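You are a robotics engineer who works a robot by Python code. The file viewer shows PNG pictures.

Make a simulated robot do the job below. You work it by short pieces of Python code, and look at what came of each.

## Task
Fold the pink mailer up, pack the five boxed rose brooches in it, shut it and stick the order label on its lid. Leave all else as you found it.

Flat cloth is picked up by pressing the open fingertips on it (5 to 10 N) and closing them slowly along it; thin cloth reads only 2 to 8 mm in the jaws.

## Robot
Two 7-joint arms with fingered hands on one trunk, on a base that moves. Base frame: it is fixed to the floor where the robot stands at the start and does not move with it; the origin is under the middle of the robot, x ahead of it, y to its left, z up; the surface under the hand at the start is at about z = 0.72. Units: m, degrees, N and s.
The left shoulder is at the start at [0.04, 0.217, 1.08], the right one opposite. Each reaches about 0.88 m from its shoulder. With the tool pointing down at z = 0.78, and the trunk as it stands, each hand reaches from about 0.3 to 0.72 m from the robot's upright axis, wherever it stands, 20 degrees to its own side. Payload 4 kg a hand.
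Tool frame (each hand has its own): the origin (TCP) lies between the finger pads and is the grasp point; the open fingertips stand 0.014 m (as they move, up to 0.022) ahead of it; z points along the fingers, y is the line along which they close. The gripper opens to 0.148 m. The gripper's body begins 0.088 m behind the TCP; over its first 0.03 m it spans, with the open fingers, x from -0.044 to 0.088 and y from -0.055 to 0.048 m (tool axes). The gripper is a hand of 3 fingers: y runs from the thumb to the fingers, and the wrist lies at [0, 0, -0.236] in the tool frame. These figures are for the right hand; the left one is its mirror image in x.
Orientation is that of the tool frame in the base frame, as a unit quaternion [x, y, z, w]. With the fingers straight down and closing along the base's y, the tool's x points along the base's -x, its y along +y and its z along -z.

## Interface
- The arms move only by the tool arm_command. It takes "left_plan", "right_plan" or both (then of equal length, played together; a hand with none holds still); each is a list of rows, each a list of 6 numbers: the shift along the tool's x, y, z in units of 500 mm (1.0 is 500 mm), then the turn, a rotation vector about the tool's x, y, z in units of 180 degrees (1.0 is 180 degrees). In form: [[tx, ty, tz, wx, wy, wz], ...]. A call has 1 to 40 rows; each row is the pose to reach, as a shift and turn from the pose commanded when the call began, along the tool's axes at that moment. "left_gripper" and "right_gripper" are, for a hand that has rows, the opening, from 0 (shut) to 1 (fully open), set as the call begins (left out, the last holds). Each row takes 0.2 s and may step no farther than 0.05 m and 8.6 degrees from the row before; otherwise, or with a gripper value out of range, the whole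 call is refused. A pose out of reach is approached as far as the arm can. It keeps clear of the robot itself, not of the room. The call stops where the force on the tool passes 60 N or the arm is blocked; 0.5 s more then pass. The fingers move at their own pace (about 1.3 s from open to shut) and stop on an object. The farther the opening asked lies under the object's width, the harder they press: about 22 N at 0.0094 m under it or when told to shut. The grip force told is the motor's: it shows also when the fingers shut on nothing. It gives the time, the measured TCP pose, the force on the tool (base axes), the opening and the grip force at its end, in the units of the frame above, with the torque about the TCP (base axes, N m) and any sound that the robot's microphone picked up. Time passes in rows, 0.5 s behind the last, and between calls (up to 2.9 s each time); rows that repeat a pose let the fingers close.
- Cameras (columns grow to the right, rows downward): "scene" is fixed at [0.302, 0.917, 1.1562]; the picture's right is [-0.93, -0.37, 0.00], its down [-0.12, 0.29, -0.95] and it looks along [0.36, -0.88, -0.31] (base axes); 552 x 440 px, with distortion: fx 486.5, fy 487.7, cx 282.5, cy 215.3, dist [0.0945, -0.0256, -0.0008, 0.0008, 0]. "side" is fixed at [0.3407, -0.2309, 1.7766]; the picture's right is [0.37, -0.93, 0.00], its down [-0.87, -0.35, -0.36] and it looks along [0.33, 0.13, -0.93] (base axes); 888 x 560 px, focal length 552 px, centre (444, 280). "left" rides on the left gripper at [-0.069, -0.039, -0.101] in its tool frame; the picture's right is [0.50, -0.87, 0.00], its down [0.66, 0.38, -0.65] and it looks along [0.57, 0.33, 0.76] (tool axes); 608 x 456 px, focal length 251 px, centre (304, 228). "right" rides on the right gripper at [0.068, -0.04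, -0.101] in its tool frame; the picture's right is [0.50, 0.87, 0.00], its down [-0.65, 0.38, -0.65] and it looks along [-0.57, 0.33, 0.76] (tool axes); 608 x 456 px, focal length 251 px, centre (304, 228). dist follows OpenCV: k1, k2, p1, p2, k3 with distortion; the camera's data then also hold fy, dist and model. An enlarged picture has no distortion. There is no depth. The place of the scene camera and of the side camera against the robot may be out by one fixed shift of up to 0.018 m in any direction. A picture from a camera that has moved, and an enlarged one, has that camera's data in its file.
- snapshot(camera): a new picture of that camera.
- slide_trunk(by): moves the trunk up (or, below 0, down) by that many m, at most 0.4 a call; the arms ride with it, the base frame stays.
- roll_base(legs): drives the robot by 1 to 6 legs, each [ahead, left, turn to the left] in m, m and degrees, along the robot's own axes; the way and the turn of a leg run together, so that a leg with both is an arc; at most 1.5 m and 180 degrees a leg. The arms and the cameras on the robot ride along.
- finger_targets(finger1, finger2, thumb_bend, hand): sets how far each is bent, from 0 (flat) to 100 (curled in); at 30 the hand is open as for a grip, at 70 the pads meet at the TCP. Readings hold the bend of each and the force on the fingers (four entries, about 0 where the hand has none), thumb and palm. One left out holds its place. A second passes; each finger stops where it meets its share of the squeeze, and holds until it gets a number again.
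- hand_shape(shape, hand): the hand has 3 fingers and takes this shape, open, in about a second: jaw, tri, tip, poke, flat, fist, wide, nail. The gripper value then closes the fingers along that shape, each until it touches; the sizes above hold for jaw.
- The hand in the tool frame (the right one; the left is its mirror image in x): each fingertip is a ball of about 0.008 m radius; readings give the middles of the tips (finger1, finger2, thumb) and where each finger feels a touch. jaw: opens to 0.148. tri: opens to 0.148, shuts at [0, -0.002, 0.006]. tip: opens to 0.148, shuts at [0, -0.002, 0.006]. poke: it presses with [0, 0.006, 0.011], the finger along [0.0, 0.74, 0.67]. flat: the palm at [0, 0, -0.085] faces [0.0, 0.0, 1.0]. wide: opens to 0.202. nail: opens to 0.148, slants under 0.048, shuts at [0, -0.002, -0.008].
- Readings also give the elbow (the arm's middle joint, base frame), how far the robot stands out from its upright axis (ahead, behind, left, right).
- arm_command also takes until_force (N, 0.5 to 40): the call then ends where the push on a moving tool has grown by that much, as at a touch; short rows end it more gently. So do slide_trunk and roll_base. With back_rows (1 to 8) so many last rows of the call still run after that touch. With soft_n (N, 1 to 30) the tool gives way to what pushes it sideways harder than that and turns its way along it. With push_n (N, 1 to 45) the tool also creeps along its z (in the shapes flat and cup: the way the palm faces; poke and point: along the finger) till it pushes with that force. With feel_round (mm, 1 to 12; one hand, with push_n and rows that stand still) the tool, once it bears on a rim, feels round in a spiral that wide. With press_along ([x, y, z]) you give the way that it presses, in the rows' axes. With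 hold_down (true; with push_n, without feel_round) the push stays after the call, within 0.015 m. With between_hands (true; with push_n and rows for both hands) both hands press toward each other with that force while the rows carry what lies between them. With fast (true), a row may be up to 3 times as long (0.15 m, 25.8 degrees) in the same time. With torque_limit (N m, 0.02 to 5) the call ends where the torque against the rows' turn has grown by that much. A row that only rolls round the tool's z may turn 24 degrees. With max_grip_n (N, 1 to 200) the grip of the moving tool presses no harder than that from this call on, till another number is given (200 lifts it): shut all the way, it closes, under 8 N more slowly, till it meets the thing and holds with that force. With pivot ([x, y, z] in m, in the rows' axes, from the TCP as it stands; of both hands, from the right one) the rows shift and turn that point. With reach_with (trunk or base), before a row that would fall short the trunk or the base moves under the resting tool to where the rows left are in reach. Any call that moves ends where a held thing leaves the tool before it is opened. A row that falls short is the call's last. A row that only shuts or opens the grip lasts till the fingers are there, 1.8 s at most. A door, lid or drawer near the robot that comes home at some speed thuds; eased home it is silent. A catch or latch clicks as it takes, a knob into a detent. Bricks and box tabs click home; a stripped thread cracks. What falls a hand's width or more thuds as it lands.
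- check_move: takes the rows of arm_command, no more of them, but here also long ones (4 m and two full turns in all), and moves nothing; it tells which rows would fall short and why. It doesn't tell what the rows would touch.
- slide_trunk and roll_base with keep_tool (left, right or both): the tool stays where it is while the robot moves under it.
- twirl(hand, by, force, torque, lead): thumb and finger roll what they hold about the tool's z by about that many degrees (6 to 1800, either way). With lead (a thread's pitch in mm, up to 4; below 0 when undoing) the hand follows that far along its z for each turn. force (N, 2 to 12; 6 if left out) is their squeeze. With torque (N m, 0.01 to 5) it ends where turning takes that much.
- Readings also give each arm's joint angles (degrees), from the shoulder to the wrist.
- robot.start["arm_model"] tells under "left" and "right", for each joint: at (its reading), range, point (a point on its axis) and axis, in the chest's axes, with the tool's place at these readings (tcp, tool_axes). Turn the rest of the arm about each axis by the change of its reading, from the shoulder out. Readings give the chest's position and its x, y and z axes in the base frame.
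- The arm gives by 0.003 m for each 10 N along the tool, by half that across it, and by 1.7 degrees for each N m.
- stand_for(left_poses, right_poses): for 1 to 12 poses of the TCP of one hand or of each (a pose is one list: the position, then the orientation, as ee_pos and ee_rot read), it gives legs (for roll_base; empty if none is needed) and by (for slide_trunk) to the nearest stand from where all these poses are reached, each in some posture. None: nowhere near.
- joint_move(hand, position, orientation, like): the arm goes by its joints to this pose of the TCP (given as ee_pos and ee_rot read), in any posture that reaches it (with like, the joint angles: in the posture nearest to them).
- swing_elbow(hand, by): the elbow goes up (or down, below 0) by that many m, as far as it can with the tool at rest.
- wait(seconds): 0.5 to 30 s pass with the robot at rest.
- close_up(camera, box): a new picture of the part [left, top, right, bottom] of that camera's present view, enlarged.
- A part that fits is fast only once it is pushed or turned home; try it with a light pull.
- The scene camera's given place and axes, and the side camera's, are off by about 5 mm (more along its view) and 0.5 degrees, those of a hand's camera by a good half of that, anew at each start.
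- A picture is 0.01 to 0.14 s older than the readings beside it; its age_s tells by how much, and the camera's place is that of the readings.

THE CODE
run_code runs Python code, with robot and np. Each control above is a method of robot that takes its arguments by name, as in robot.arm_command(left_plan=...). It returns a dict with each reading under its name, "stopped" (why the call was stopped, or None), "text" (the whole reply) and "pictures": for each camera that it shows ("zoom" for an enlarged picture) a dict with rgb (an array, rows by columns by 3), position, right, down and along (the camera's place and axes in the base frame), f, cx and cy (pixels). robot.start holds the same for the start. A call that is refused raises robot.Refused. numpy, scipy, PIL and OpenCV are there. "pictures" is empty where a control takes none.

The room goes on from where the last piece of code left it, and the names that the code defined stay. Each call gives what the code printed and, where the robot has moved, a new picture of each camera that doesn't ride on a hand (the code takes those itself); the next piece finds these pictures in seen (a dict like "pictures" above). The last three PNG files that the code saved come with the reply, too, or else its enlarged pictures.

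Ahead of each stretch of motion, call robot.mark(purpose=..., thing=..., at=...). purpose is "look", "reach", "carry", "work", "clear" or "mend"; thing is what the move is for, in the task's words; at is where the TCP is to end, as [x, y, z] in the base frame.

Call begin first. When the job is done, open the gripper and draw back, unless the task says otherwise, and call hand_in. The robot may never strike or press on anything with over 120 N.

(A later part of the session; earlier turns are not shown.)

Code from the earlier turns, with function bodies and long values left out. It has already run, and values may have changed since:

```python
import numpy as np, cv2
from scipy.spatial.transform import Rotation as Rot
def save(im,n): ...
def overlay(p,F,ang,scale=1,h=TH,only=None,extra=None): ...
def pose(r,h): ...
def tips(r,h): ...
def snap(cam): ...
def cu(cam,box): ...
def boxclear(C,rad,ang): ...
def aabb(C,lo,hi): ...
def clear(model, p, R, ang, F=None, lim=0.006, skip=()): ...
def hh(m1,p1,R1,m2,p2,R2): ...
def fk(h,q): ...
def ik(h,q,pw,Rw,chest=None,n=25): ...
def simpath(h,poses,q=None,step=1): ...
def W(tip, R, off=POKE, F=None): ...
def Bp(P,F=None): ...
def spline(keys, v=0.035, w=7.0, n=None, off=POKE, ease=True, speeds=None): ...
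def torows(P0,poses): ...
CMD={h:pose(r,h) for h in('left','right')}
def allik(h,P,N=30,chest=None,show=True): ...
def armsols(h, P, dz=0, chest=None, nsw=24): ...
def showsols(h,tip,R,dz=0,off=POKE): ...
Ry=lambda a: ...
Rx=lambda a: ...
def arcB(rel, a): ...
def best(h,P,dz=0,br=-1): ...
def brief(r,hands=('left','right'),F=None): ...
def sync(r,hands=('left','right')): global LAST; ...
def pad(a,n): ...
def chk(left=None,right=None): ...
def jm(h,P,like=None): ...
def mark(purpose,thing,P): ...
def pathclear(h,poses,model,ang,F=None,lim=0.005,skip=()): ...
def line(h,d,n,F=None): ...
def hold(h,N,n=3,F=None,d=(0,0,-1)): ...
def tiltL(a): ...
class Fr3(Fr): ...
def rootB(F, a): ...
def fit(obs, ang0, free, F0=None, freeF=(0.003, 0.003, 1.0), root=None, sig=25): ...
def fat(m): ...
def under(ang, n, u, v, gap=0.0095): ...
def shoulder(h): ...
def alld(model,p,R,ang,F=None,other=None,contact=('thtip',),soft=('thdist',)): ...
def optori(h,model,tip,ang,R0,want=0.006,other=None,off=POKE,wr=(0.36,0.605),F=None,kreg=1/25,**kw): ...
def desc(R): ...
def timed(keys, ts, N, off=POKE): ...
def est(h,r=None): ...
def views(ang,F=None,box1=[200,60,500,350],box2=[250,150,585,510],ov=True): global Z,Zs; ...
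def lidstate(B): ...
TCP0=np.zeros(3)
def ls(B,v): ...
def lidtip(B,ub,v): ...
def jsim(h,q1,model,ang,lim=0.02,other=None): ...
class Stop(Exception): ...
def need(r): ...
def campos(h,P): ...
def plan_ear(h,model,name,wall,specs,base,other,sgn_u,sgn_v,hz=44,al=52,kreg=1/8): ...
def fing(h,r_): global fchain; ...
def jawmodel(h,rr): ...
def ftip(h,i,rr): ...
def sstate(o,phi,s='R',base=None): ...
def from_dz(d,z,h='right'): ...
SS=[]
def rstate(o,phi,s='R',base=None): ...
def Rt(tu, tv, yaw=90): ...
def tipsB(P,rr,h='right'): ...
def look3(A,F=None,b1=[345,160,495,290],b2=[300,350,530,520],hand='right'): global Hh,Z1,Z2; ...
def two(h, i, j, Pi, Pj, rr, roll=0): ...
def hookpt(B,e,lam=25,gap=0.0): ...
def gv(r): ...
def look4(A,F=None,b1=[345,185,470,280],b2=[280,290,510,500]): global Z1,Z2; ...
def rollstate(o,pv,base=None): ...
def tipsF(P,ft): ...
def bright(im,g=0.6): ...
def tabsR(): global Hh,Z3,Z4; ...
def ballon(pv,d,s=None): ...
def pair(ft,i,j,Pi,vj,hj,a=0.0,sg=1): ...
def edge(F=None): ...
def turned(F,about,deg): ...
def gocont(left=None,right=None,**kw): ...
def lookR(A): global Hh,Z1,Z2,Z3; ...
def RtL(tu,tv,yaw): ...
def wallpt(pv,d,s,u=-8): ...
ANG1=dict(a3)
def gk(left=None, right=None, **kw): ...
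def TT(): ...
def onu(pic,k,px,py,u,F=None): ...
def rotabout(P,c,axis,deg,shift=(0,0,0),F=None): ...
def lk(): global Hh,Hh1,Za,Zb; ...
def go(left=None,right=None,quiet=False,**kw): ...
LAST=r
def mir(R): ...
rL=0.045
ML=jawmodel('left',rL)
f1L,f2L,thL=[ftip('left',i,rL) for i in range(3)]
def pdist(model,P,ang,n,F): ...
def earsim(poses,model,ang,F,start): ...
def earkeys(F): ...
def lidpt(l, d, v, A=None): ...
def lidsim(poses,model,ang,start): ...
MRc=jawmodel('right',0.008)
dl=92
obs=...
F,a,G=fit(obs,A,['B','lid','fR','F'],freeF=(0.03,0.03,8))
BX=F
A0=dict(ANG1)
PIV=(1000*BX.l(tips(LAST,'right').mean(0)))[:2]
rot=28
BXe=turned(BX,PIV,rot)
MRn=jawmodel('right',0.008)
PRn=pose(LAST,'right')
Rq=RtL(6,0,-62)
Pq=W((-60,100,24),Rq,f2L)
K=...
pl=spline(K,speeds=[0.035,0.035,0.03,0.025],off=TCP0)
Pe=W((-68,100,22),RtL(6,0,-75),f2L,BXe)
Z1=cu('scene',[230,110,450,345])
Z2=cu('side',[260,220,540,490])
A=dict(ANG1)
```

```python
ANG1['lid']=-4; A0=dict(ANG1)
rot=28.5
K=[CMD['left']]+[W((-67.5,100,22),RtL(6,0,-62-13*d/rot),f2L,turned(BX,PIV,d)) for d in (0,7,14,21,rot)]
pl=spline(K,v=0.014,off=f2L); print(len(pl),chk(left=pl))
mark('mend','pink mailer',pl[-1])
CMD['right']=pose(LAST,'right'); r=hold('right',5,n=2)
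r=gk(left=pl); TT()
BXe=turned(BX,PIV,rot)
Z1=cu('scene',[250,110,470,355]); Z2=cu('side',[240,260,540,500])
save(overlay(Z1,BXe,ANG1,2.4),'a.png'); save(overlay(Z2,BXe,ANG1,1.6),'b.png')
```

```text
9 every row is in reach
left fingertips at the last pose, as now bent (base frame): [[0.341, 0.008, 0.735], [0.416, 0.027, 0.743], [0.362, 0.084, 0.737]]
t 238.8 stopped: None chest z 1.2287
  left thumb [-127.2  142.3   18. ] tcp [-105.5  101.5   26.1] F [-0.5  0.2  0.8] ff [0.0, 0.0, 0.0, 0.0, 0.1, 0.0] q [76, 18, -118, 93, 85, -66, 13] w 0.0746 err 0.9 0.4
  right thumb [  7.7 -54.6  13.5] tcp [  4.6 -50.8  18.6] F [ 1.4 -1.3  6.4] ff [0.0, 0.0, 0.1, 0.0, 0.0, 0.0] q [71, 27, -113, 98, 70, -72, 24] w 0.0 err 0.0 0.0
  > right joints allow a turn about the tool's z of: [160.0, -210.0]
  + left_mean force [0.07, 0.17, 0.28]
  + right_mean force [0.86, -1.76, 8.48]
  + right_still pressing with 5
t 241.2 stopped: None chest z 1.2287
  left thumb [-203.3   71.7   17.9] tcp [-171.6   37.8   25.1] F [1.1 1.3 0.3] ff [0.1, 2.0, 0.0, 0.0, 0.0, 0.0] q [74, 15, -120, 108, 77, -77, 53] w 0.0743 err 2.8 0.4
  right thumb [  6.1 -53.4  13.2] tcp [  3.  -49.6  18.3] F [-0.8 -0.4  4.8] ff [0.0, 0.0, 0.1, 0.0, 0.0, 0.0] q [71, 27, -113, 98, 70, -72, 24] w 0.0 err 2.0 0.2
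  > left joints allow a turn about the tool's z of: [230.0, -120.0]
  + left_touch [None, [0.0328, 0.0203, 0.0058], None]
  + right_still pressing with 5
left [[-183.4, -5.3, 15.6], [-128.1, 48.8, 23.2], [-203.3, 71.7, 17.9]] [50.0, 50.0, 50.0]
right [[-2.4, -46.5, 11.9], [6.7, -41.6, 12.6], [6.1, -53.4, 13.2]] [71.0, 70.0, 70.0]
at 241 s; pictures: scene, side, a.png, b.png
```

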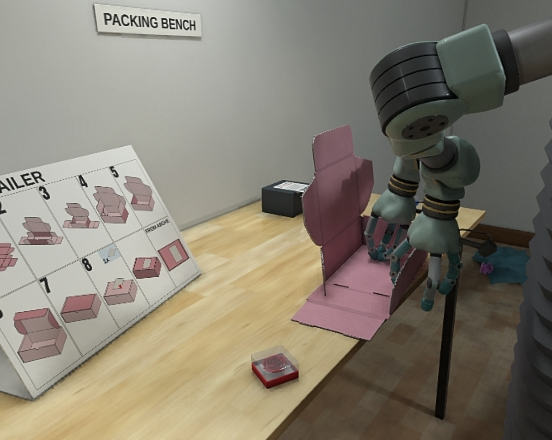

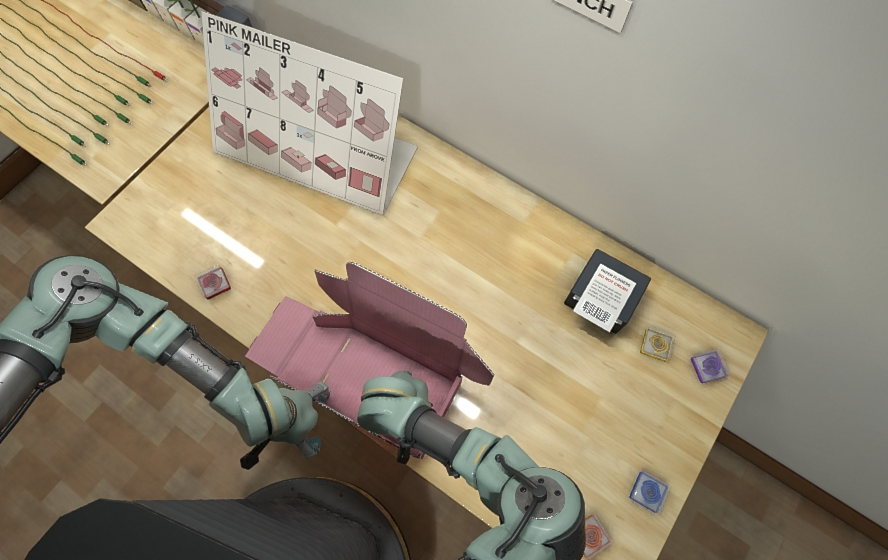

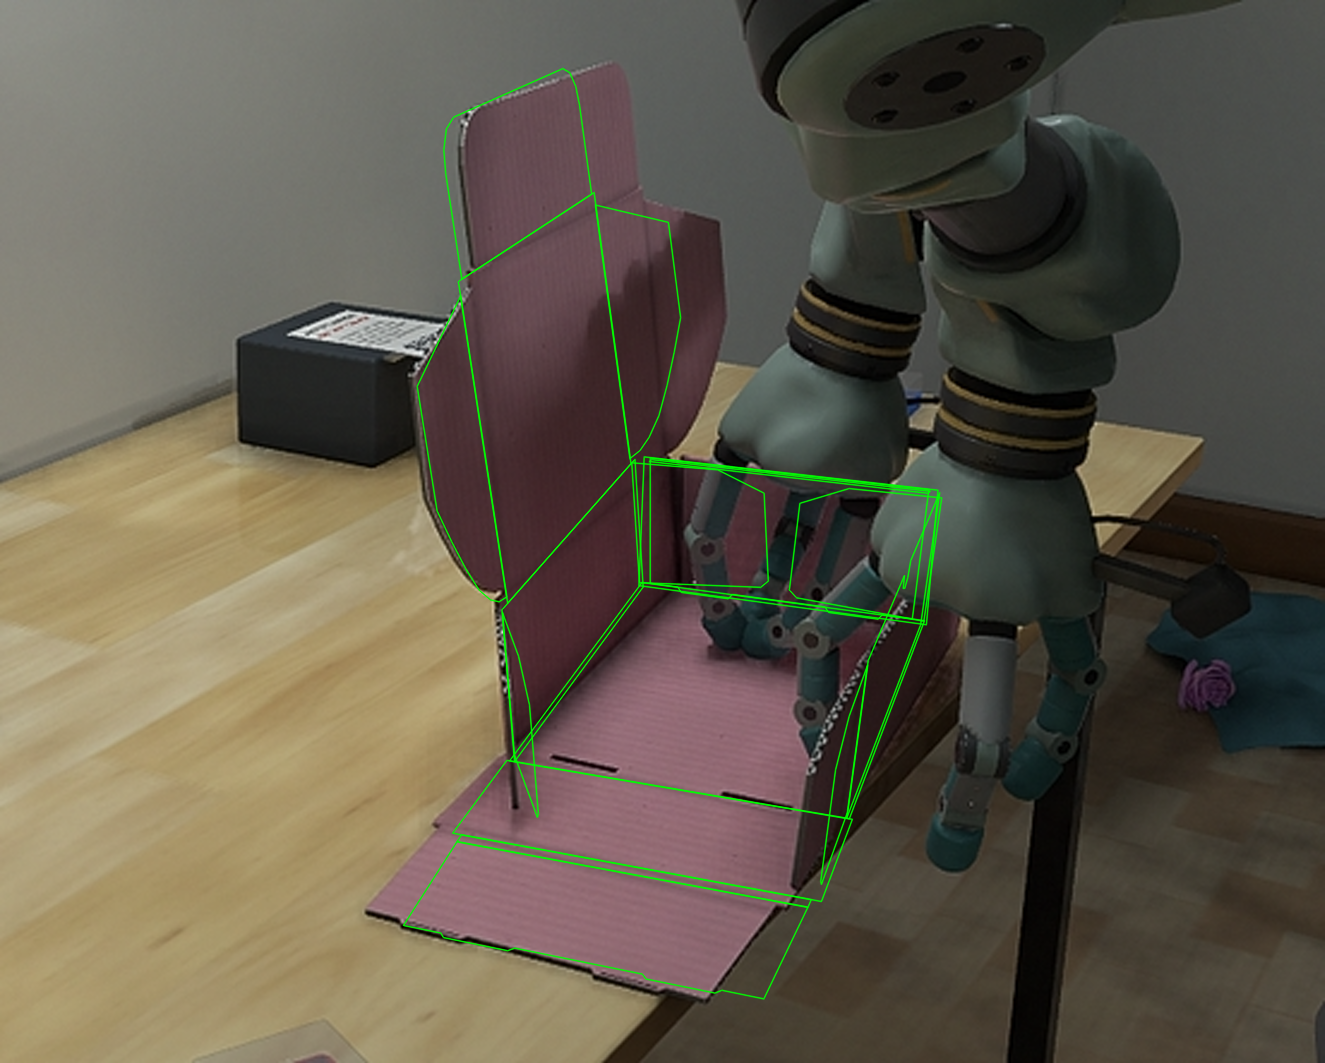

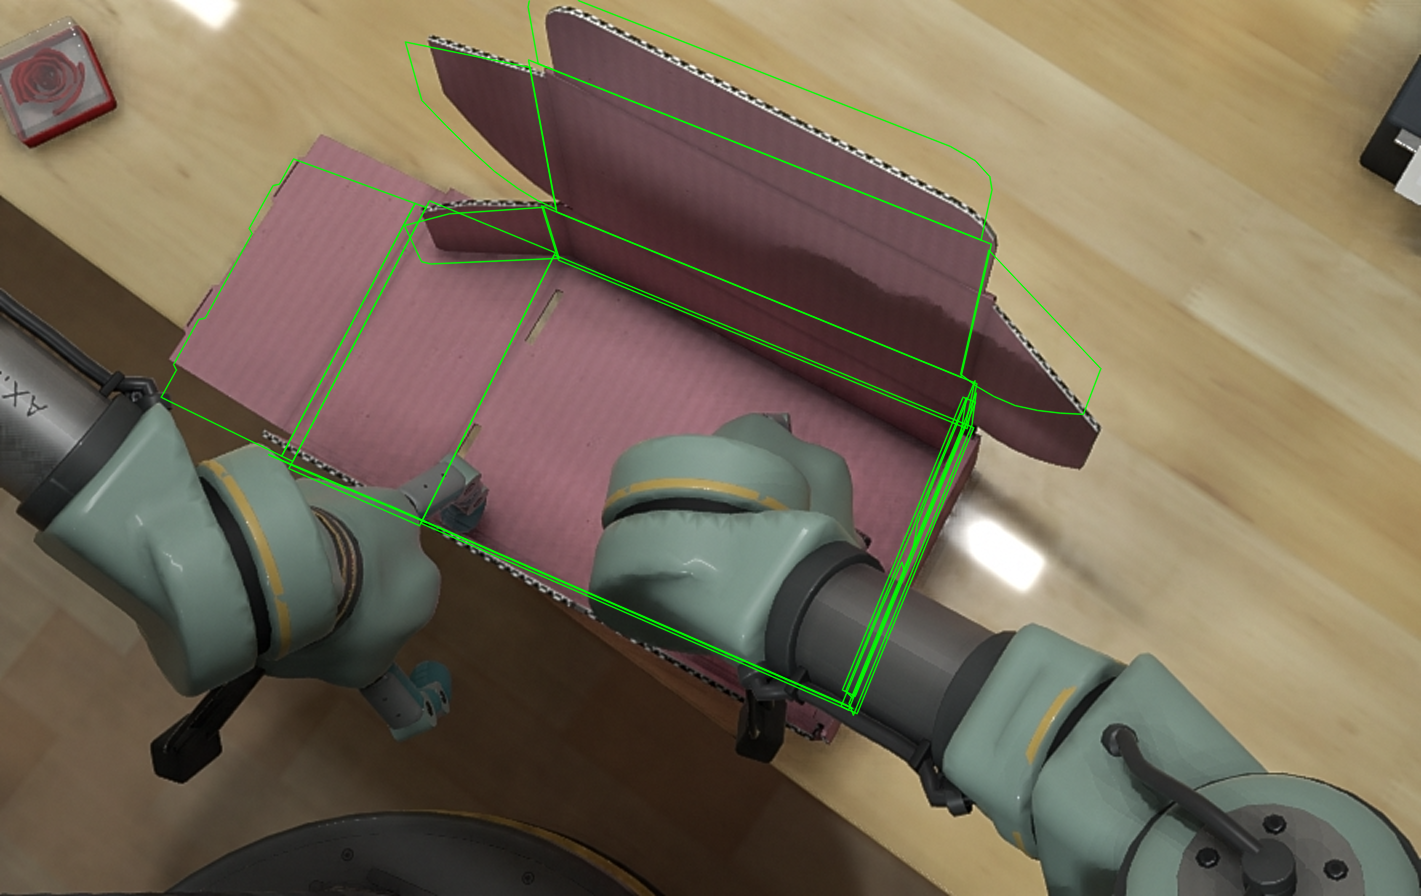

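```python
obs=[(Z1,2.4,'iL',70.5,273.8,3,366,910),(Z1,2.4,'iL',-70.5,273.8,3,707,997),(Z1,2.4,'oL',77.6,195,3,434,824),(Z2,1.6,'iL',70.5,273.8,3,320,135),(Z2,1.6,'iL',-70.5,273.8,3,170,358),(Z2,1.6,'oL',77.6,195,3,450,189),
 (Z2,1.6,'base',55,113.5,3,561,291),(Z2,1.6,'base',25,113.5,3,529,341),(Z2,1.6,'fR',268.7,-174,1.5,1098,430),(Z2,1.6,'fL',268.7,174,1.5,430,39),(Z2,1.6,'fL',292,108.7,1.5,541,73),
 (Z1,2.4,'B',150,117,1.5,498,601),(Z1,2.4,'eFL',-132.7,188.3,1.5,811,770),(Z1,2.4,'eFL',-83,188.3,1.5,795,882),(Z2,1.6,'eFL',-132.7,188.3,1.5,264,434),(Z2,1.6,'eBL',132.7,188.3,1.5,424,210),
 (Z1,2.4,'eBL',83,188.3,1.5,515,805),(Z2,1.6,'F',-150.6,-117,1.5,820,737),(Z2,1.6,'oR',77.6,-195,0,980,437),(Z2,1.6,'B',150,-117,1.5,976,430)]
F,a,G=fit(obs,ANG1,['B','lid','fR','F','eFL','eBL'],F0=BXe,freeF=(0.03,0.03,8))
BX=F; ANG1.update(a); A0=dict(ANG1); print(edge(), BX.o,BX.a); TT()
```

```text
shift [-6.8  0.3  0. ] turn -5.38 {'B': 85.2, 'lid': -3.1, 'fR': 16.6, 'F': 87.1, 'eFR': 90.0, 'eBR': 90.0, 'eFL': -1.5, 'eBL': 25.7, 'oR': 90.0, 'sR': 82.0, 'iR': 98.0} res mm [0.1, -1.0, 0.5, -0.3, 0.0, -1.5, 1.2, -0.5, 0.2, 0.7, 1.1, -0.6, -0.7, 1.1, 0.3, 0.6, -0.4, -0.4, -0.1, -0.1, 3.2, 2.0, 0.4, 0.7, -0.3, 1.6, 0.5, 1.4, 0.2, -0.6, -0.9, 0.1, -0.1, 0.6, -3.7, -0.1, -0.0, -0.6, 0.1, -3.3]
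[-99, -86, -72, -55] [ 0.47615594 -0.07209563  0.71928545] -6.171915331508836
left [[-140.0, 66.3, 15.6], [-68.0, 94.3, 23.2], [-128.2, 144.9, 17.9]] [50.0, 50.0, 50.0]
right [[10.3, -42.7, 11.9], [20.5, -41.7, 12.6], [15.3, -52.3, 13.2]] [71.0, 70.0, 70.0]
at 241 s; pictures: none, as the robot has not moved
```

```python
BXp=turned(BX,(10,-85),2.3); print(edge(BXp))
rE=0.054; rrE=[rE,rE,0.082]; ME=jawmodel('right',rrE); f1E,f2E,thE=[ftip('right',i,rrE[i]) for i in range(3)]
def earkeys(F):
    return [W(t,Rt(tu,tv,y),f1E,F) for t,tu,tv,y in [((-99,168,100),0,15,108),((-98,168,58),0,15,108),((-68,168,53),-2,15,108),((-40,162,52),-2,15,110),((-27,155,52),-2,15,108),((-31,146,52),-1,15,97),((-43,130,51),0,16,90),((-47,116,49),0,17,90)]]
KE=earkeys(BXp); pe=spline(KE,v=0.018,off=f1E)
o=earsim(pe,ME,A0,BXp,KE[0])
RH=Rot.from_rotvec([0,0,np.radians(-12)]).as_matrix()@mir(np.array(SS[0][3]))
Ppin=W((-14,256,13),RH,f2L,BXp)
print([hh(ML,*Ppin,ME,*P)[0] for P in pe])
```

```text
[-101, -82, -64, -42]
[[-99, 168, 92], [-10, 196, 99], [-21, 82, 68]] {'eFL': (-2, np.float64(17.7), 'f1tip', 51, 91), 'eBL': (26, np.float64(62.6), 'f2tip', 112, 90)} {}
[[-99, 168, 76], [-10, 196, 83], [-21, 82, 53]] {'eFL': (-2, np.float64(8.0), 'f1tip', 51, 75), 'eBL': (26, np.float64(55.3), 'f2tip', 111, 74)} {}
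[[-98, 168, 61], [-9, 196, 68], [-20, 82, 38]] {'eFL': (-2, np.float64(6.6), 'f1tip', 51, 61), 'eBL': (26, np.float64(51.3), 'f2tip', 111, 60)} {}
[[-93, 168, 56], [-4, 196, 62], [-15, 82, 32]] {'eFL': (-2, np.float64(1.5), 'f1tip', 51, 55), 'eBL': (26, np.float64(45.3), 'f2dist', 107, 59)} {}
[[-73, 168, 53], [16, 196, 58], [5, 82, 28]] {'eFL': (19, np.float64(0.2), 'f1dist', 46, 67), 'eBL': (26, np.float64(26.2), 'f2dist', 98, 62)} {}
[[-56, 166, 52], [32, 196, 57], [23, 82, 27]] {'eFL': (38, np.float64(0.4), 'f1dist', 50, 65), 'eBL': (26, np.float64(12.1), 'f2dist', 91, 57)} {}
[[-40, 162, 52], [48, 193, 57], [41, 79, 27]] {'eFL': (54, np.float64(0.1), 'f1dist', 55, 64), 'eBL': (26, np.float64(1.8), 'f2dist', 82, 59)} {}
[[-27, 155, 52], [62, 182, 56], [50, 68, 26]] {'eFL': (67, np.float64(0.4), 'f1dist', 60, 64), 'eBL': (26, np.float64(0.9), 'f2dist', 66, 59)} {}
[[-29, 150, 52], [63, 167, 54], [38, 55, 25]] {'eFL': (70, np.float64(0.1), 'f1dist', 56, 64), 'eBL': (33, np.float64(0.3), 'f2dist', 49, 67)} {'fL:f2prox': 4.0}
[[-33, 143, 52], [60, 152, 53], [23, 43, 24]] {'eFL': (76, np.float64(0.3), 'f1dist', 49, 64), 'eBL': (50, np.float64(0.3), 'f2dist', 36, 66)} {'fL:f2prox': 3.4, 'fL:f2mid': 5.8}
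[[-42, 133, 51], [52, 134, 51], [7, 29, 21]] {'eFL': (88, np.float64(0.3), 'f1mid', 36, 69), 'eBL': (85, np.float64(0.2), 'f2mid', 29, 69)} {}
[[-46, 122, 50], [48, 122, 50], [1, 18, 19]] {'eFL': (108, np.float64(0.2), 'f1mid', 30, 68), 'eBL': (108, np.float64(0.1), 'f2mid', 29, 75)} {'base:thtip': 6.3}
[[-47, 116, 49], [47, 116, 49], [0, 12, 17]] {'eFL': (121, np.float64(0.1), 'f1mid', 28, 75), 'eBL': (119, np.float64(0.0), 'f2mid', 30, 74)} {'base:thtip': 4.6, 'table:thtip': 7.6}
[45, 41, 40, 42, 51, 62, 69, 77, 81, 88, 97, 104, 109]
at 241 s; pictures: none, as the robot has not moved
```

```python
rE=0.060; rrE=[rE,rE,0.082]; ME=jawmodel('right',rrE); f1E,f2E,thE=[ftip('right',i,rrE[i]) for i in range(3)]
def earkeys(F):
    return [W(t,Rt(tu,tv,y),f,F) for t,f,tu,tv,y in [((-100,168,100),f1E,0,15,108),((-99,168,58),f1E,0,15,108),((-62,165,53),f1E,-3,15,110),((62,194,56),f2E,-4,15,116),((66,176,55),f2E,-3,15,108),((62,155,54),f2E,-1,15,97),((53,133,53),f2E,0,16,90),((52,122,52),f2E,0,17,90)]]
KE=earkeys(BXp); pe=spline(KE,v=0.018,off=f2E)
o=earsim(pe,ME,A0,BXp,KE[0])
print([hh(ML,*Ppin,ME,*P)[0] for P in pe])
K1=[CMD['left'],W((-69.5,95,22),RtL(6,0,-70),f2L,BXp)]
pl1=spline(K1,n=2,off=f2L)
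K=[pl1[-1],W((-56,110,36),RtL(8,0,-70),f2L,BXp),W((-50,175,58),RtL(18,2,-72),f2L,BXp),W((-42,250,64),RtL(34,3,-74),f2L,BXp),W((-32,256,40),RH,f2L,BXp),Ppin]
pl=pl1+spline(K,speeds=[0.025,0.04,0.04,0.025,0.02],off=f2L)
CMD['right']=pose(LAST,'right'); pr,Rr0=Bp(CMD['right'])
KR=[CMD['right'],W(pr*1000+[0,4,50],Rt(10,8,pr.size and desc(Rr0)[0]),TCP0),W((-5,30,104),Rt(5,12,98),TCP0,BXp),KE[0]]
prr=[CMD['right']]*3+spline(KR,speeds=[0.025,0.025,0.028],off=TCP0)
for i in range(max(len(pl),len(prr))):
    L_=pl[min(i,len(pl)-1)]; R_=prr[min(i,len(prr)-1)]
    print(i,[(1000*BXp.l(L_[0]+L_[1]@f)).round().astype(int).tolist() for f in (f1L,f2L,thL)],clear(ML,*Bp(L_,BXp),A0,BXp,0.007),'|',(1000*BXp.l(R_[0])).round(),clear(MRc,*Bp(R_,BXp),A0,BXp,0.007),hh(ML,*L_,MRc,*R_)[0])
print(chk(pl,prr))
```

```text
[[-100, 168, 92], [-1, 199, 100], [-16, 81, 68]] {'eFL': (-2, np.float64(18.3), 'f1tip', 51, 91), 'eBL': (26, np.float64(56.9), 'f2tip', 111, 92)} {}
[[-100, 168, 76], [-1, 199, 84], [-16, 81, 52]] {'eFL': (-2, np.float64(8.9), 'f1tip', 52, 75), 'eBL': (26, np.float64(48.6), 'f2tip', 110, 76)} {}
[[-99, 168, 60], [0, 199, 69], [-15, 81, 37]] {'eFL': (-2, np.float64(7.5), 'f1tip', 52, 60), 'eBL': (26, np.float64(43.8), 'f2tip', 109, 61)} {}
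[[-92, 167, 55], [7, 199, 62], [-7, 81, 30]] {'eFL': (-2, np.float64(0.5), 'f1dist', 46, 70), 'eBL': (26, np.float64(36.5), 'f2dist', 105, 60)} {}
[[-71, 166, 53], [27, 200, 58], [15, 81, 27]] {'eFL': (25, np.float64(0.3), 'f1dist', 44, 67), 'eBL': (26, np.float64(18.7), 'f2dist', 96, 63)} {}
[[-52, 162, 52], [44, 200, 57], [37, 80, 25]] {'eFL': (47, np.float64(0.1), 'f1mid', 47, 70), 'eBL': (26, np.float64(8.4), 'f2dist', 89, 58)} {}
[[-35, 153, 51], [59, 196, 56], [58, 77, 24]] {'eFL': (66, np.float64(0.4), 'f1mid', 53, 68), 'eBL': (26, np.float64(6.0), 'f2dist', 79, 59)} {'tuck:wrist': 6.7}
[[-32, 147, 51], [65, 185, 55], [57, 66, 24]] {'eFL': (73, np.float64(0.0), 'f1mid', 53, 68), 'eBL': (26, np.float64(3.5), 'f2dist', 67, 58)} {'lid:palm': 7.5, 'tuck:wrist': 5.7, 'fL:palm': 7.6}
[[-35, 144, 52], [66, 169, 55], [43, 52, 24]] {'eFL': (76, np.float64(0.4), 'f1mid', 48, 69), 'eBL': (30, np.float64(0.2), 'f2dist', 50, 68)} {'fL:f2prox': 3.9}
[[-41, 143, 52], [62, 157, 54], [26, 43, 24]] {'eFL': (75, np.float64(0.0), 'f1mid', 43, 70), 'eBL': (43, np.float64(0.1), 'f2dist', 39, 67)} {'fL:f2prox': 4.9, 'fL:f2mid': 7.0}
[[-48, 137, 53], [56, 141, 53], [8, 31, 23]] {'eFL': (82, np.float64(0.3), 'f1mid', 32, 71), 'eBL': (72, np.float64(0.1), 'f2mid', 30, 71)} {}
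[[-52, 128, 53], [52, 128, 53], [0, 21, 21]] {'eFL': (99, np.float64(0.2), 'f1mid', 26, 70), 'eBL': (99, np.float64(0.1), 'f2mid', 28, 70)} {}
[[-52, 122, 52], [52, 122, 52], [0, 15, 19]] {'eFL': (113, np.float64(0.2), 'f1mid', 25, 70), 'eBL': (112, np.float64(0.2), 'f2mid', 27, 69)} {'base:thtip': 6.8}
[45, 41, 40, 44, 54, 68, 78, 84, 87, 88, 90, 96, 101]
0 [[-139, 70, 14], [-66, 96, 22], [-125, 147, 16]] {'F:f2dist': 1.3, 'F:f2tip': 0.3, 'F:f2mid': 5.5} | [ 15. -48.  18.] {'base:f1tip': -1.6, 'base:thdist': 4.0, 'base:f2tip': 1.8, 'base:f2dist': 6.7, 'base:f1dist': 2.2, 'base:thtip': -0.2, 'table:thtip': 2.8, 'table:f1dist': 5.2, 'table:f1tip': 1.4, 'table:f2tip': 4.8} 58
1 [[-142, 68, 14], [-70, 95, 22], [-129, 145, 16]] {'F:f2dist': -2.1, 'F:f2tip': -3.2, 'F:f2mid': 2.1} | [ 15. -48.  18.] {'base:f1tip': -1.6, 'base:thdist': 4.0, 'base:f2tip': 1.8, 'base:f2dist': 6.7, 'base:f1dist': 2.2, 'base:thtip': -0.2, 'table:thtip': 2.8, 'table:f1dist': 5.2, 'table:f1tip': 1.4, 'table:f2tip': 4.8} 59
2 [[-137, 72, 18], [-64, 99, 27], [-123, 149, 20]] {'F:f2dist': 3.8, 'F:f2tip': 2.8} | [ 15. -48.  18.] {'base:f1tip': -1.6, 'base:thdist': 4.0, 'base:f2tip': 1.8, 'base:f2dist': 6.7, 'base:f1dist': 2.2, 'base:thtip': -0.2, 'table:thtip': 2.8, 'table:f1dist': 5.2, 'table:f1tip': 1.4, 'table:f2tip': 4.8} 61
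3 [[-128, 85, 26], [-55, 112, 37], [-114, 162, 28]] {} | [ 16. -48.  28.] {} 76
4 [[-123, 123, 33], [-52, 148, 52], [-109, 199, 39]] {} | [ 16. -47.  47.] {} 123
5 [[-119, 163, 33], [-49, 187, 59], [-104, 239, 41]] {} | [ 16. -44.  66.] {} 177
6 [[-113, 204, 28], [-46, 225, 63], [-98, 279, 39]] {} | [ 14. -36.  80.] {} 215
7 [[-104, 229, 21], [-42, 250, 64], [-90, 304, 36]] {} | [  8. -16.  92.] {} 220
8 [[-93, 236, 0], [-36, 255, 49], [-79, 311, 15]] {} | [  1.   8. 101.] {} 206
9 [[-82, 237, -21], [-27, 256, 31], [-67, 312, -5]] {} | [ -5.  32. 104.] {} 189
10 [[-73, 237, -33], [-18, 256, 18], [-59, 312, -17]] {'iL:f2tip': 6.0} | [-12.  54. 104.] {} 170
11 [[-69, 237, -39], [-14, 256, 13], [-55, 312, -23]] {'iL:f2dist': 5.1, 'iL:f2tip': 0.5, 'table:f2tip': 3.5} | [-18.  77. 104.] {} 150
12 [[-69, 237, -39], [-14, 256, 13], [-55, 312, -23]] {'iL:f2dist': 5.1, 'iL:f2tip': 0.5, 'table:f2tip': 3.5} | [-25. 101. 104.] {} 128
13 [[-69, 237, -39], [-14, 256, 13], [-55, 312, -23]] {'iL:f2dist': 5.1, 'iL:f2tip': 0.5, 'table:f2tip': 3.5} | [-33. 126. 103.] {} 103
14 [[-69, 237, -39], [-14, 256, 13], [-55, 312, -23]] {'iL:f2dist': 5.1, 'iL:f2tip': 0.5, 'table:f2tip': 3.5} | [-39. 145. 103.] {} 84
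15 [[-69, 237, -39], [-14, 256, 13], [-55, 312, -23]] {'iL:f2dist': 5.1, 'iL:f2tip': 0.5, 'table:f2tip': 3.5} | [-41. 154. 103.] {} 74
every row is in reach
left fingertips at the last pose, as now bent (base frame): [[0.419, 0.167, 0.681], [0.475, 0.184, 0.733], [0.438, 0.242, 0.697]]
right fingertips at the last pose, as now bent (base frame): [[0.436, 0.087, 0.816], [0.446, 0.09, 0.815], [0.444, 0.08, 0.815]]
at 241 s; pictures: scene, side
```

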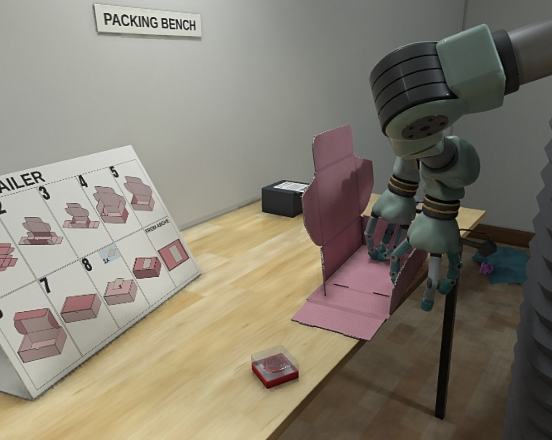

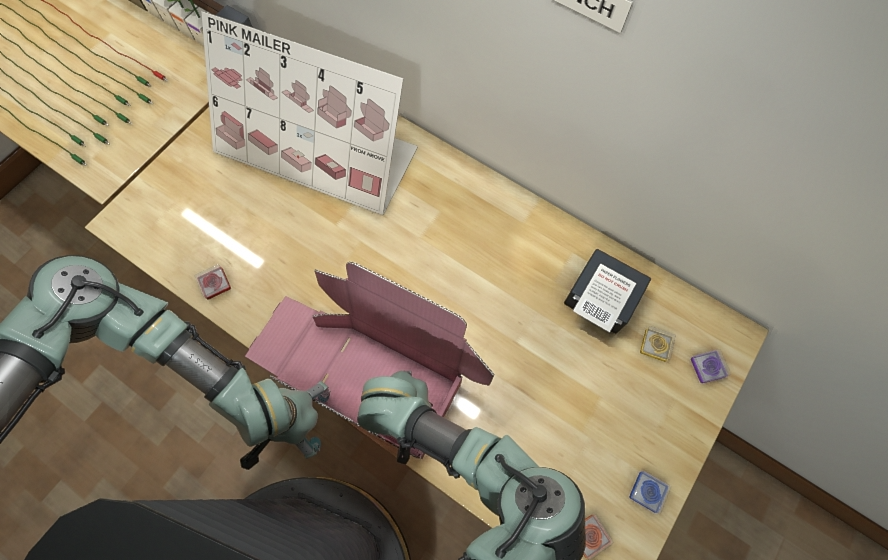

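```python
pl1=spline([CMD['left'],W((-69.5,95,22),RtL(6,0,-70),f2L,BXp)],n=2,off=f2L)
K=[pl1[-1],W((-56,110,36),RtL(8,0,-70),f2L,BXp),W((-50,175,58),RtL(18,2,-72),f2L,BXp),W((-42,250,64),RtL(34,3,-74),f2L,BXp),W((-32,256,40),RH,f2L,BXp),W((-14,256,14),RH,f2L,BXp)]
pl=spline(K,speeds=[0.025,0.04,0.04,0.025,0.02],off=f2L)
KR=[CMD['right'],W(pr*1000+[-2,14,45],Rt(9,8,desc(Rr0)[0]),TCP0),W((-5,20,108),Rt(5,12,98),TCP0,BXp),KE[0]]
prr=spline(KR,speeds=[0.028,0.028,0.032],off=TCP0)
for i in range(max(len(pl),len(prr))):
    L_=pl[min(i,len(pl)-1)]; R_=prr[min(i,len(prr)-1)]; M=jawmodel('right',min(0.06,0.008+0.0135*(i+1.5)))
    print(i,(1000*BXp.l(R_[0])).round(),{k:v for k,v in clear(M,*Bp(R_,BXp),A0,BXp,0.007).items() if 'table' not in k},hh(ML,*L_,M,*R_)[0])
```

```text
0 [ 15. -46.  28.] {'base:f1tip': 4.9, 'eBR:thprox': 2.1, 'oR:thprox': 3.8, 'sR:thprox': 2.3, 'iR:thmid': 3.7, 'iR:thprox': -2.6} 65
1 [ 15. -41.  48.] {'oR:thmid': 6.2, 'oR:thprox': 3.5, 'sR:thmid': 1.2, 'sR:thprox': -1.6, 'iR:thmid': -0.3, 'iR:thprox': -1.3} 85
2 [ 13. -30.  70.] {} 115
3 [  7. -13.  91.] {} 134
4 [ -1.   9. 106.] {} 153
5 [ -9.  33. 108.] {} 156
6 [-16.  58. 108.] {} 137
7 [-24.  87. 107.] {} 110
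8 [-32. 118. 106.] {} 81
9 [-38. 142. 104.] {} 59
10 [-41. 154. 103.] {} 48
at 241 s; pictures: none, as the robot has not moved
```

```python
KR=[CMD['right'],W(pr*1000+[-2,7,12],Rr0,TCP0),W(pr*1000+[-5,36,44],Rt(8,8,desc(Rr0)[0]),TCP0),W((-8,50,106),Rt(4,12,100),TCP0,BXp),KE[0]]
prr=[KR[1]]+spline(KR[1:],speeds=[0.036,0.032,0.032],off=TCP0,ease=False)
for i in range(5):
    L_=pl[min(i,len(pl)-1)]; R_=prr[min(i,len(prr)-1)]; M=jawmodel('right',min(0.06,0.008+0.0135*(i+1.5)))
    print(i,(1000*BXp.l(R_[0])).round(),{k:v for k,v in clear(M,*Bp(R_,BXp),A0,BXp,0.007).items() if 'table' not in k},hh(ML,*L_,M,*R_)[0])
mark('mend','pink mailer',pl1[-1]); r=gk(left=pl1)
mark('reach','pink mailer left ears',prr[-1]); r=gk(left=pl,right=prr,right_gripper=gv(0.060)); TT()
Z1=cu('scene',[250,110,470,355]); Z2=cu('side',[240,260,540,500])
save(overlay(Z1,BXp,ANG1,2.4),'a.png'); save(overlay(Z2,BXp,ANG1,1.6),'b.png')
```

```text
0 [ 14. -41.  30.] {'base:f1tip': 6.4, 'iR:thprox': 3.8} 53
1 [ 12. -20.  54.] {} 72
2 [10.  1. 74.] {} 87
3 [ 2. 23. 95.] {} 101
4 [ -7.  46. 106.] {} 121
t 242.1 stopped: None chest z 1.2287
  left thumb [-139.3  140.    17.3] tcp [-122.    97.    24.9] F [ 1.8 -1.4  0.3] ff [0.0, 1.8, 0.0, 0.0, 0.0, 0.0] q [73, 15, -120, 110, 76, -78, 57] w 0.0743 err 1.7 0.3
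  right thumb [ 15.3 -52.3  13.2] tcp [ 14.  -47.7  18.3] F [-1.3 -0.   4.5] ff [0.0, 0.0, 0.1, 0.0, 0.1, 0.0] q [71, 27, -113, 98, 70, -72, 24] w 0.0 err 0.0 0.0
  > left joints allow a turn about the tool's z of: [240.0, -120.0]
  + left_touch [None, [0.033, 0.0201, 0.0062], None]
  + right_still pressing with 5
t 245.5 stopped: None chest z 1.2268
  left thumb [-72.  307.7 -19.7] tcp [-64.8 263.7  -8.2] F [ 0.6 -0.5 -0.1] ff [0.0, 0.0, 0.0, 0.0, 0.0, 0.0] q [58, 38, -123, 112, 17, -84, 64] w 0.0743 err 3.2 0.5
  right thumb [-30.1  97.1  80.6] tcp [-50.4 150.3 101.4] F [ 1.4  0.3 -0.1] ff [0.0, 0.0, 0.0, 0.1, 0.0, 0.0] q [77, 8, -105, 92, 94, -69, 3] w 0.1028 err 2.2 0.3
  > left joints allow a turn about the tool's z of: [250.0, -220.0]
  > right joints allow a turn about the tool's z of: [170.0, -170.0]
left [[-82.0, 231.1, -35.3], [-28.6, 253.0, 16.6], [-72.0, 307.7, -19.7]] [50.0, 50.0, 50.0]
right [[-109.2, 161.3, 98.6], [-12.2, 196.8, 107.1], [-30.1, 97.1, 80.6]] [42.0, 42.0, 42.0]
at 245 s; pictures: scene, side, a.png, b.png
```

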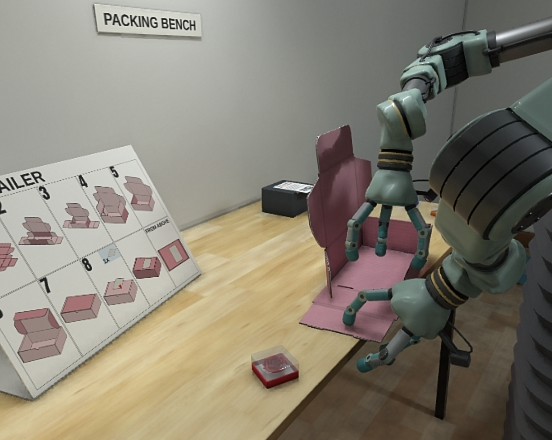

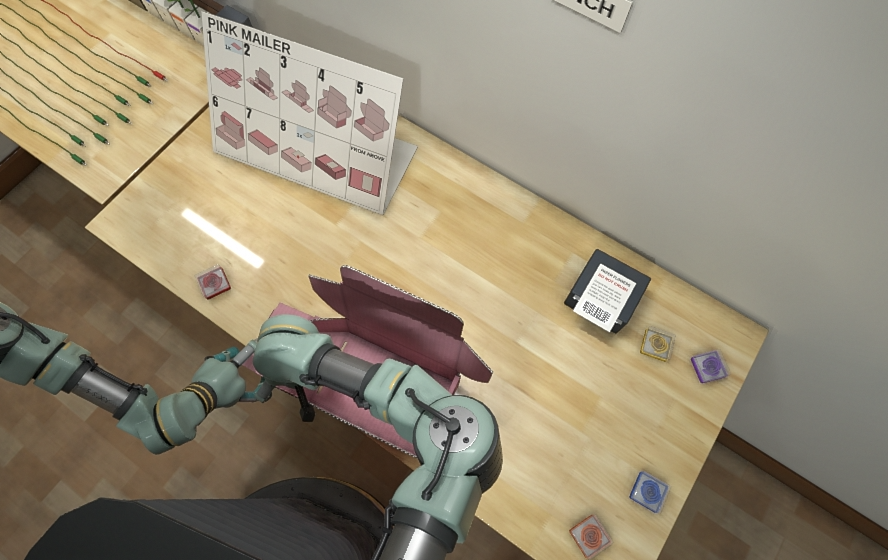

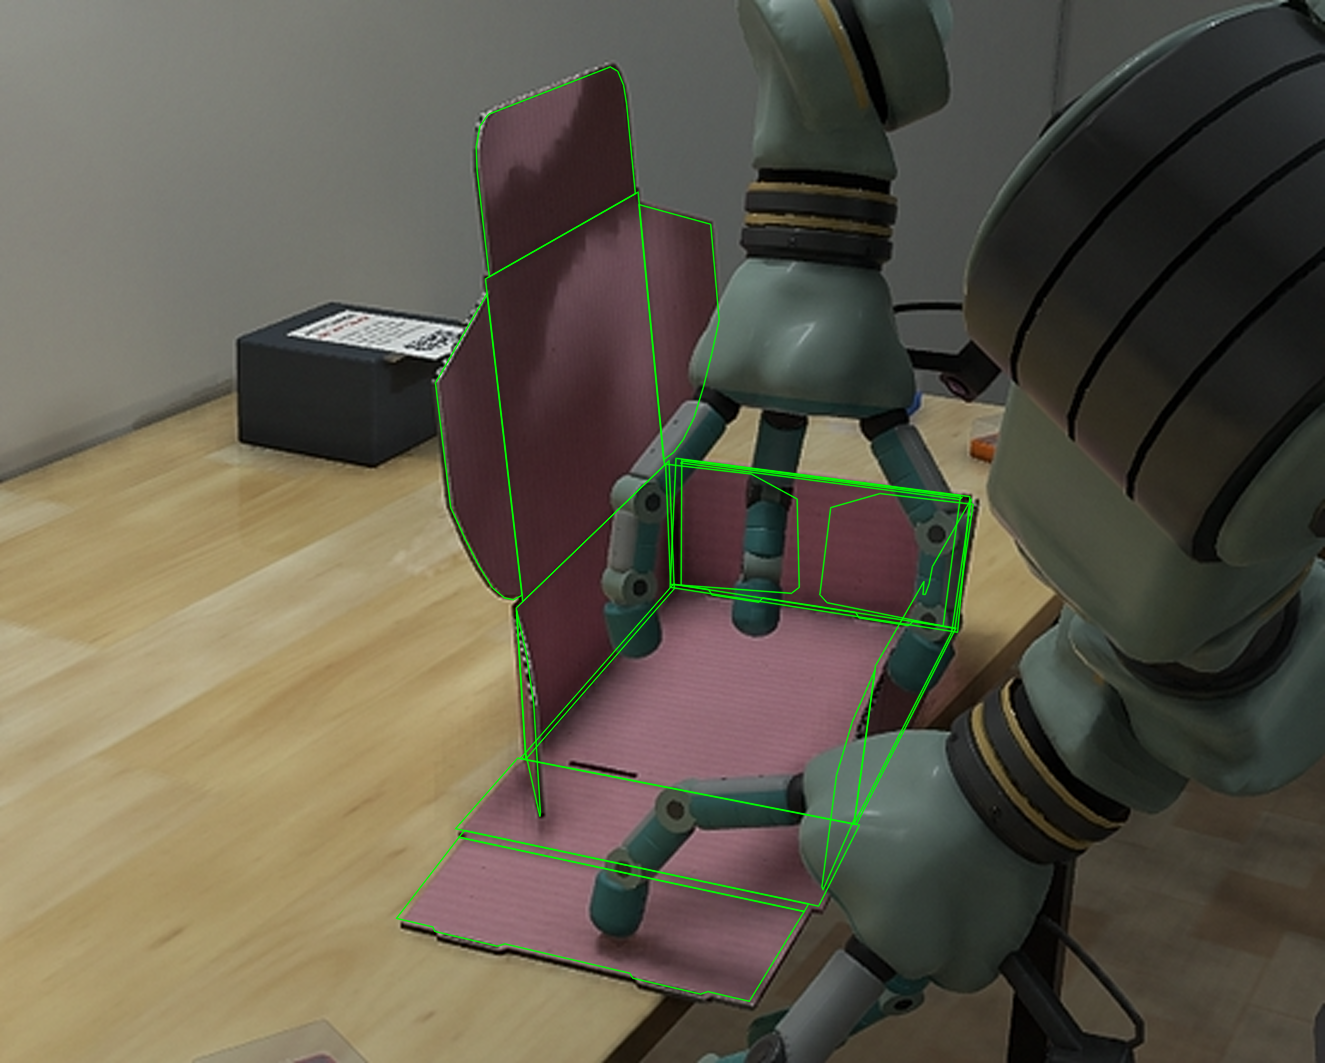

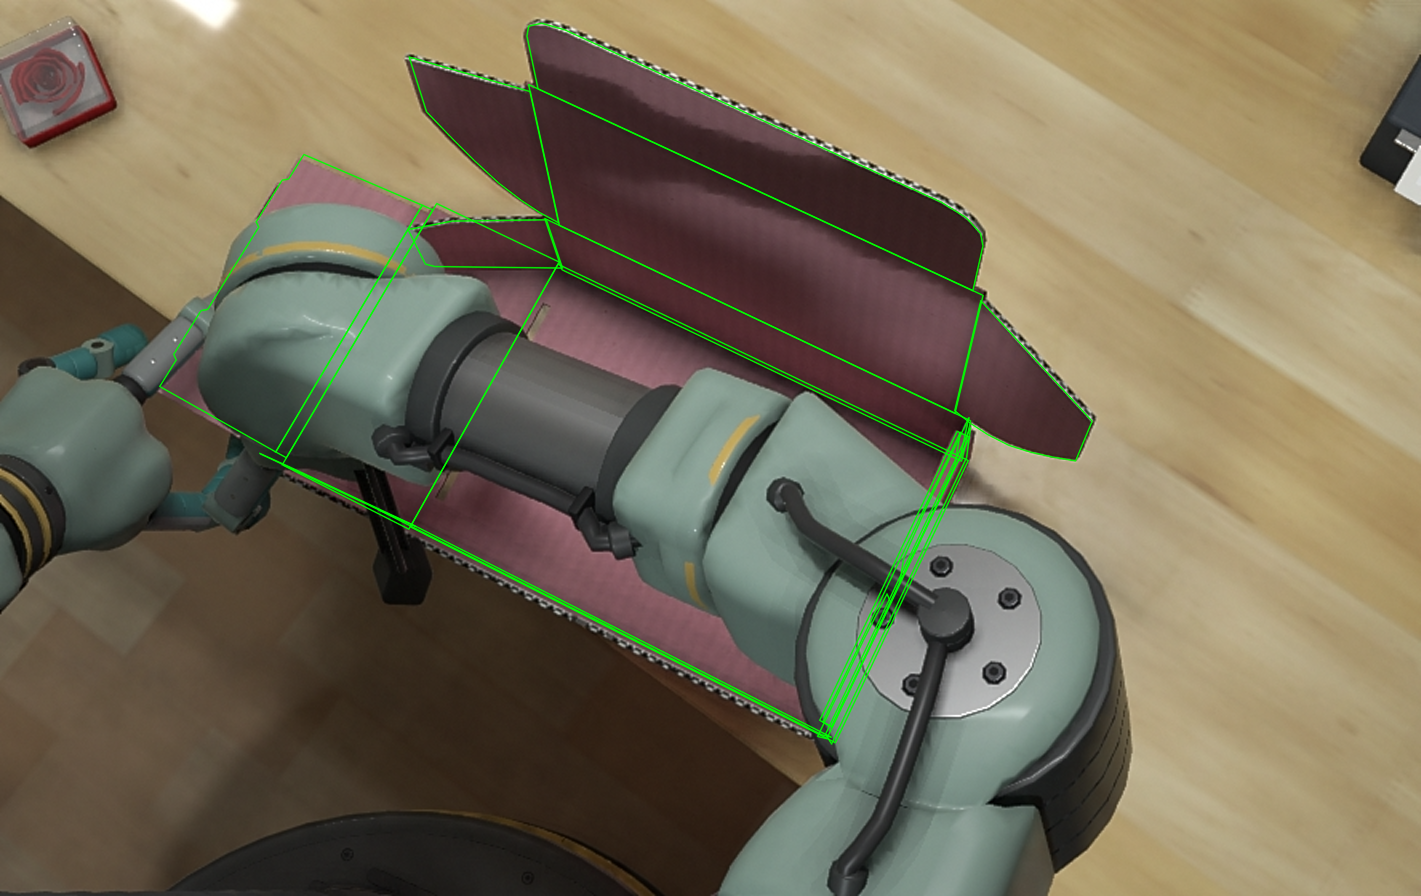

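```python
obs=[(Z1,2.4,'iL',70.5,273.8,3,400,923),(Z1,2.4,'iL',-70.5,273.8,3,754,1003),(Z1,2.4,'oL',77.6,195,3,457,831),(Z2,1.6,'iL',70.5,273.8,3,301,156),(Z2,1.6,'iL',-70.5,273.8,3,158,391),
 (Z2,1.6,'base',55,113.5,3,547,305),(Z2,1.6,'base',-55,113.5,3,439,497),(Z2,1.6,'fR',268.7,-174,1.5,1093,418),(Z2,1.6,'fL',268.7,174,1.5,407,57),
 (Z1,2.4,'B',150,117,1.5,516,606),(Z1,2.4,'eBL',83,188.3,1.5,541,815),(Z2,1.6,'eBL',132.7,188.3,1.5,413,227),(Z1,2.4,'F',-150.6,-117,1.5,976,504),(Z2,1.6,'F',-150.6,117,1.5,408,533),(Z2,1.6,'B',150,-117,1.5,969,423)]
F,a,G=fit(obs,ANG1,['B','lid','F','eBL'],F0=BXp,freeF=(0.01,0.01,3))
BX=F; ANG1.update(a); A0=dict(ANG1); print(edge(), BX.o,BX.a); TT()
mark('reach','pink mailer left ears',CMD['right'])
r=robot.finger_targets(finger1=42,finger2=42,thumb_bend=30,hand='right'); LAST=r; print(r['right_fingertips'],r['right_bend'])
mark('work','pink mailer',CMD['left'])
r=hold('left',11,n=5); TT()
```

```text
shift [-0.7  0.3  0. ] turn 0.25 {'B': 85.6, 'lid': -3.8, 'fR': 16.6, 'F': 86.0, 'eFR': 90.0, 'eBR': 90.0, 'eFL': -1.5, 'eBL': 25.2, 'oR': 90.0, 'sR': 82.0, 'iR': 98.0} res mm [0.1, -1.1, 0.1, -0.2, 0.6, -0.4, 0.1, 0.6, -0.1, -0.6, -0.0, 0.6, 1.3, -0.3, -0.1, 0.2, 0.3, -0.0, 0.2, 1.2, -1.1, -0.1, -3.7, 0.9, 0.7, -2.0, -16.0, -7.2, 0.5, -2.0]
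[-101, -82, -63, -40] [ 0.47203731 -0.07187259  0.71928545] -3.622243153974747
left [[-67.5, 234.6, -35.3], [-13.1, 254.1, 16.6], [-54.1, 310.6, -19.7]] [50.0, 50.0, 50.0]
right [[-97.7, 166.1, 98.6], [0.7, 197.2, 107.1], [-21.6, 98.4, 80.6]] [42.0, 42.0, 42.0]
[[0.0517, 0.0295, 0.006], [-0.0519, 0.0304, 0.006], [-0.0005, -0.0786, 0.0064]] [42.0, 42.0, 33.0]
t 248.6 stopped: None chest z 1.2285
  left thumb [-53.7 310.5 -29.1] tcp [-48.8 266.2 -17.3] F [-2.4 -0.3  8.2] ff [0.0, 8.7, 0.1, 0.0, 0.0, 0.1] q [56, 38, -123, 110, 14, -83, 64] w 0.0761 err 0.0 0.0
  right thumb [-14.9  77.1  76.1] tcp [-40.  152.4 101.3] F [ 0.7  0.8 -0.4] ff [0.0, 0.0, 0.0, 0.0, 0.1, 0.1] q [77, 8, -105, 92, 94, -69, 3] w 0.1092 err 2.2 0.3
  > left joints allow a turn about the tool's z of: [250.0, -230.0]
  + left_mean force [-1.55, 0.12, 4.82]
  + left_still pressing with 11
  + left_touch [None, [0.0411, 0.0267, 0.0146], None]
  + right_mean force [-0.03, -0.07, 0.01]
left [[-67.0, 234.4, -44.5], [-10.2, 255.2, 10.7], [-53.7, 310.5, -29.1]] [50.0, 48.0, 50.0]
right [[-98.2, 166.0, 98.5], [0.2, 197.2, 107.0], [-14.9, 77.1, 76.1]] [42.0, 42.0, 32.0]
at 249 s; pictures: scene, side
```

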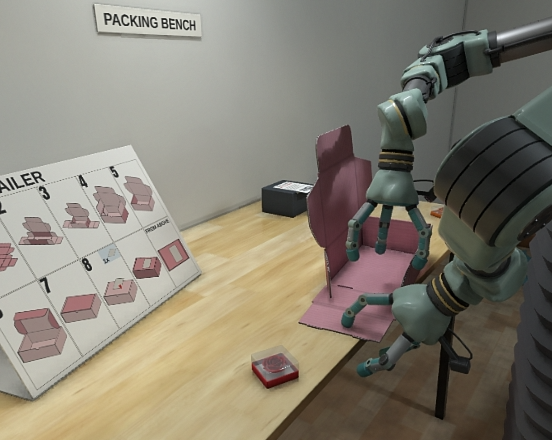

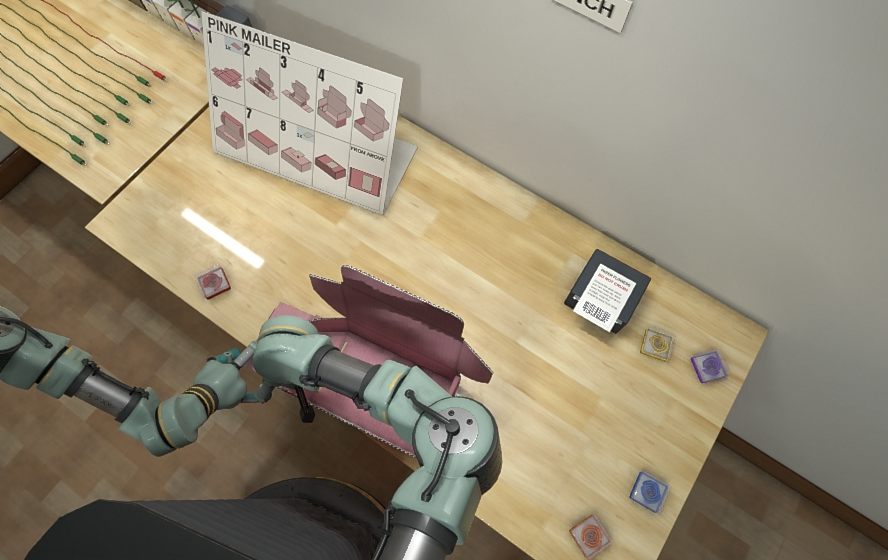

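```python
Hh=snap('right'); Z1=cu('scene',[290,225,440,345])
save(overlay(Hh,BX,ANG1,2.2),'a.png'); save(overlay(Z1,BX,ANG1,2),'b.png')
```

```text
at 249 s; pictures: a.png, b.png
```

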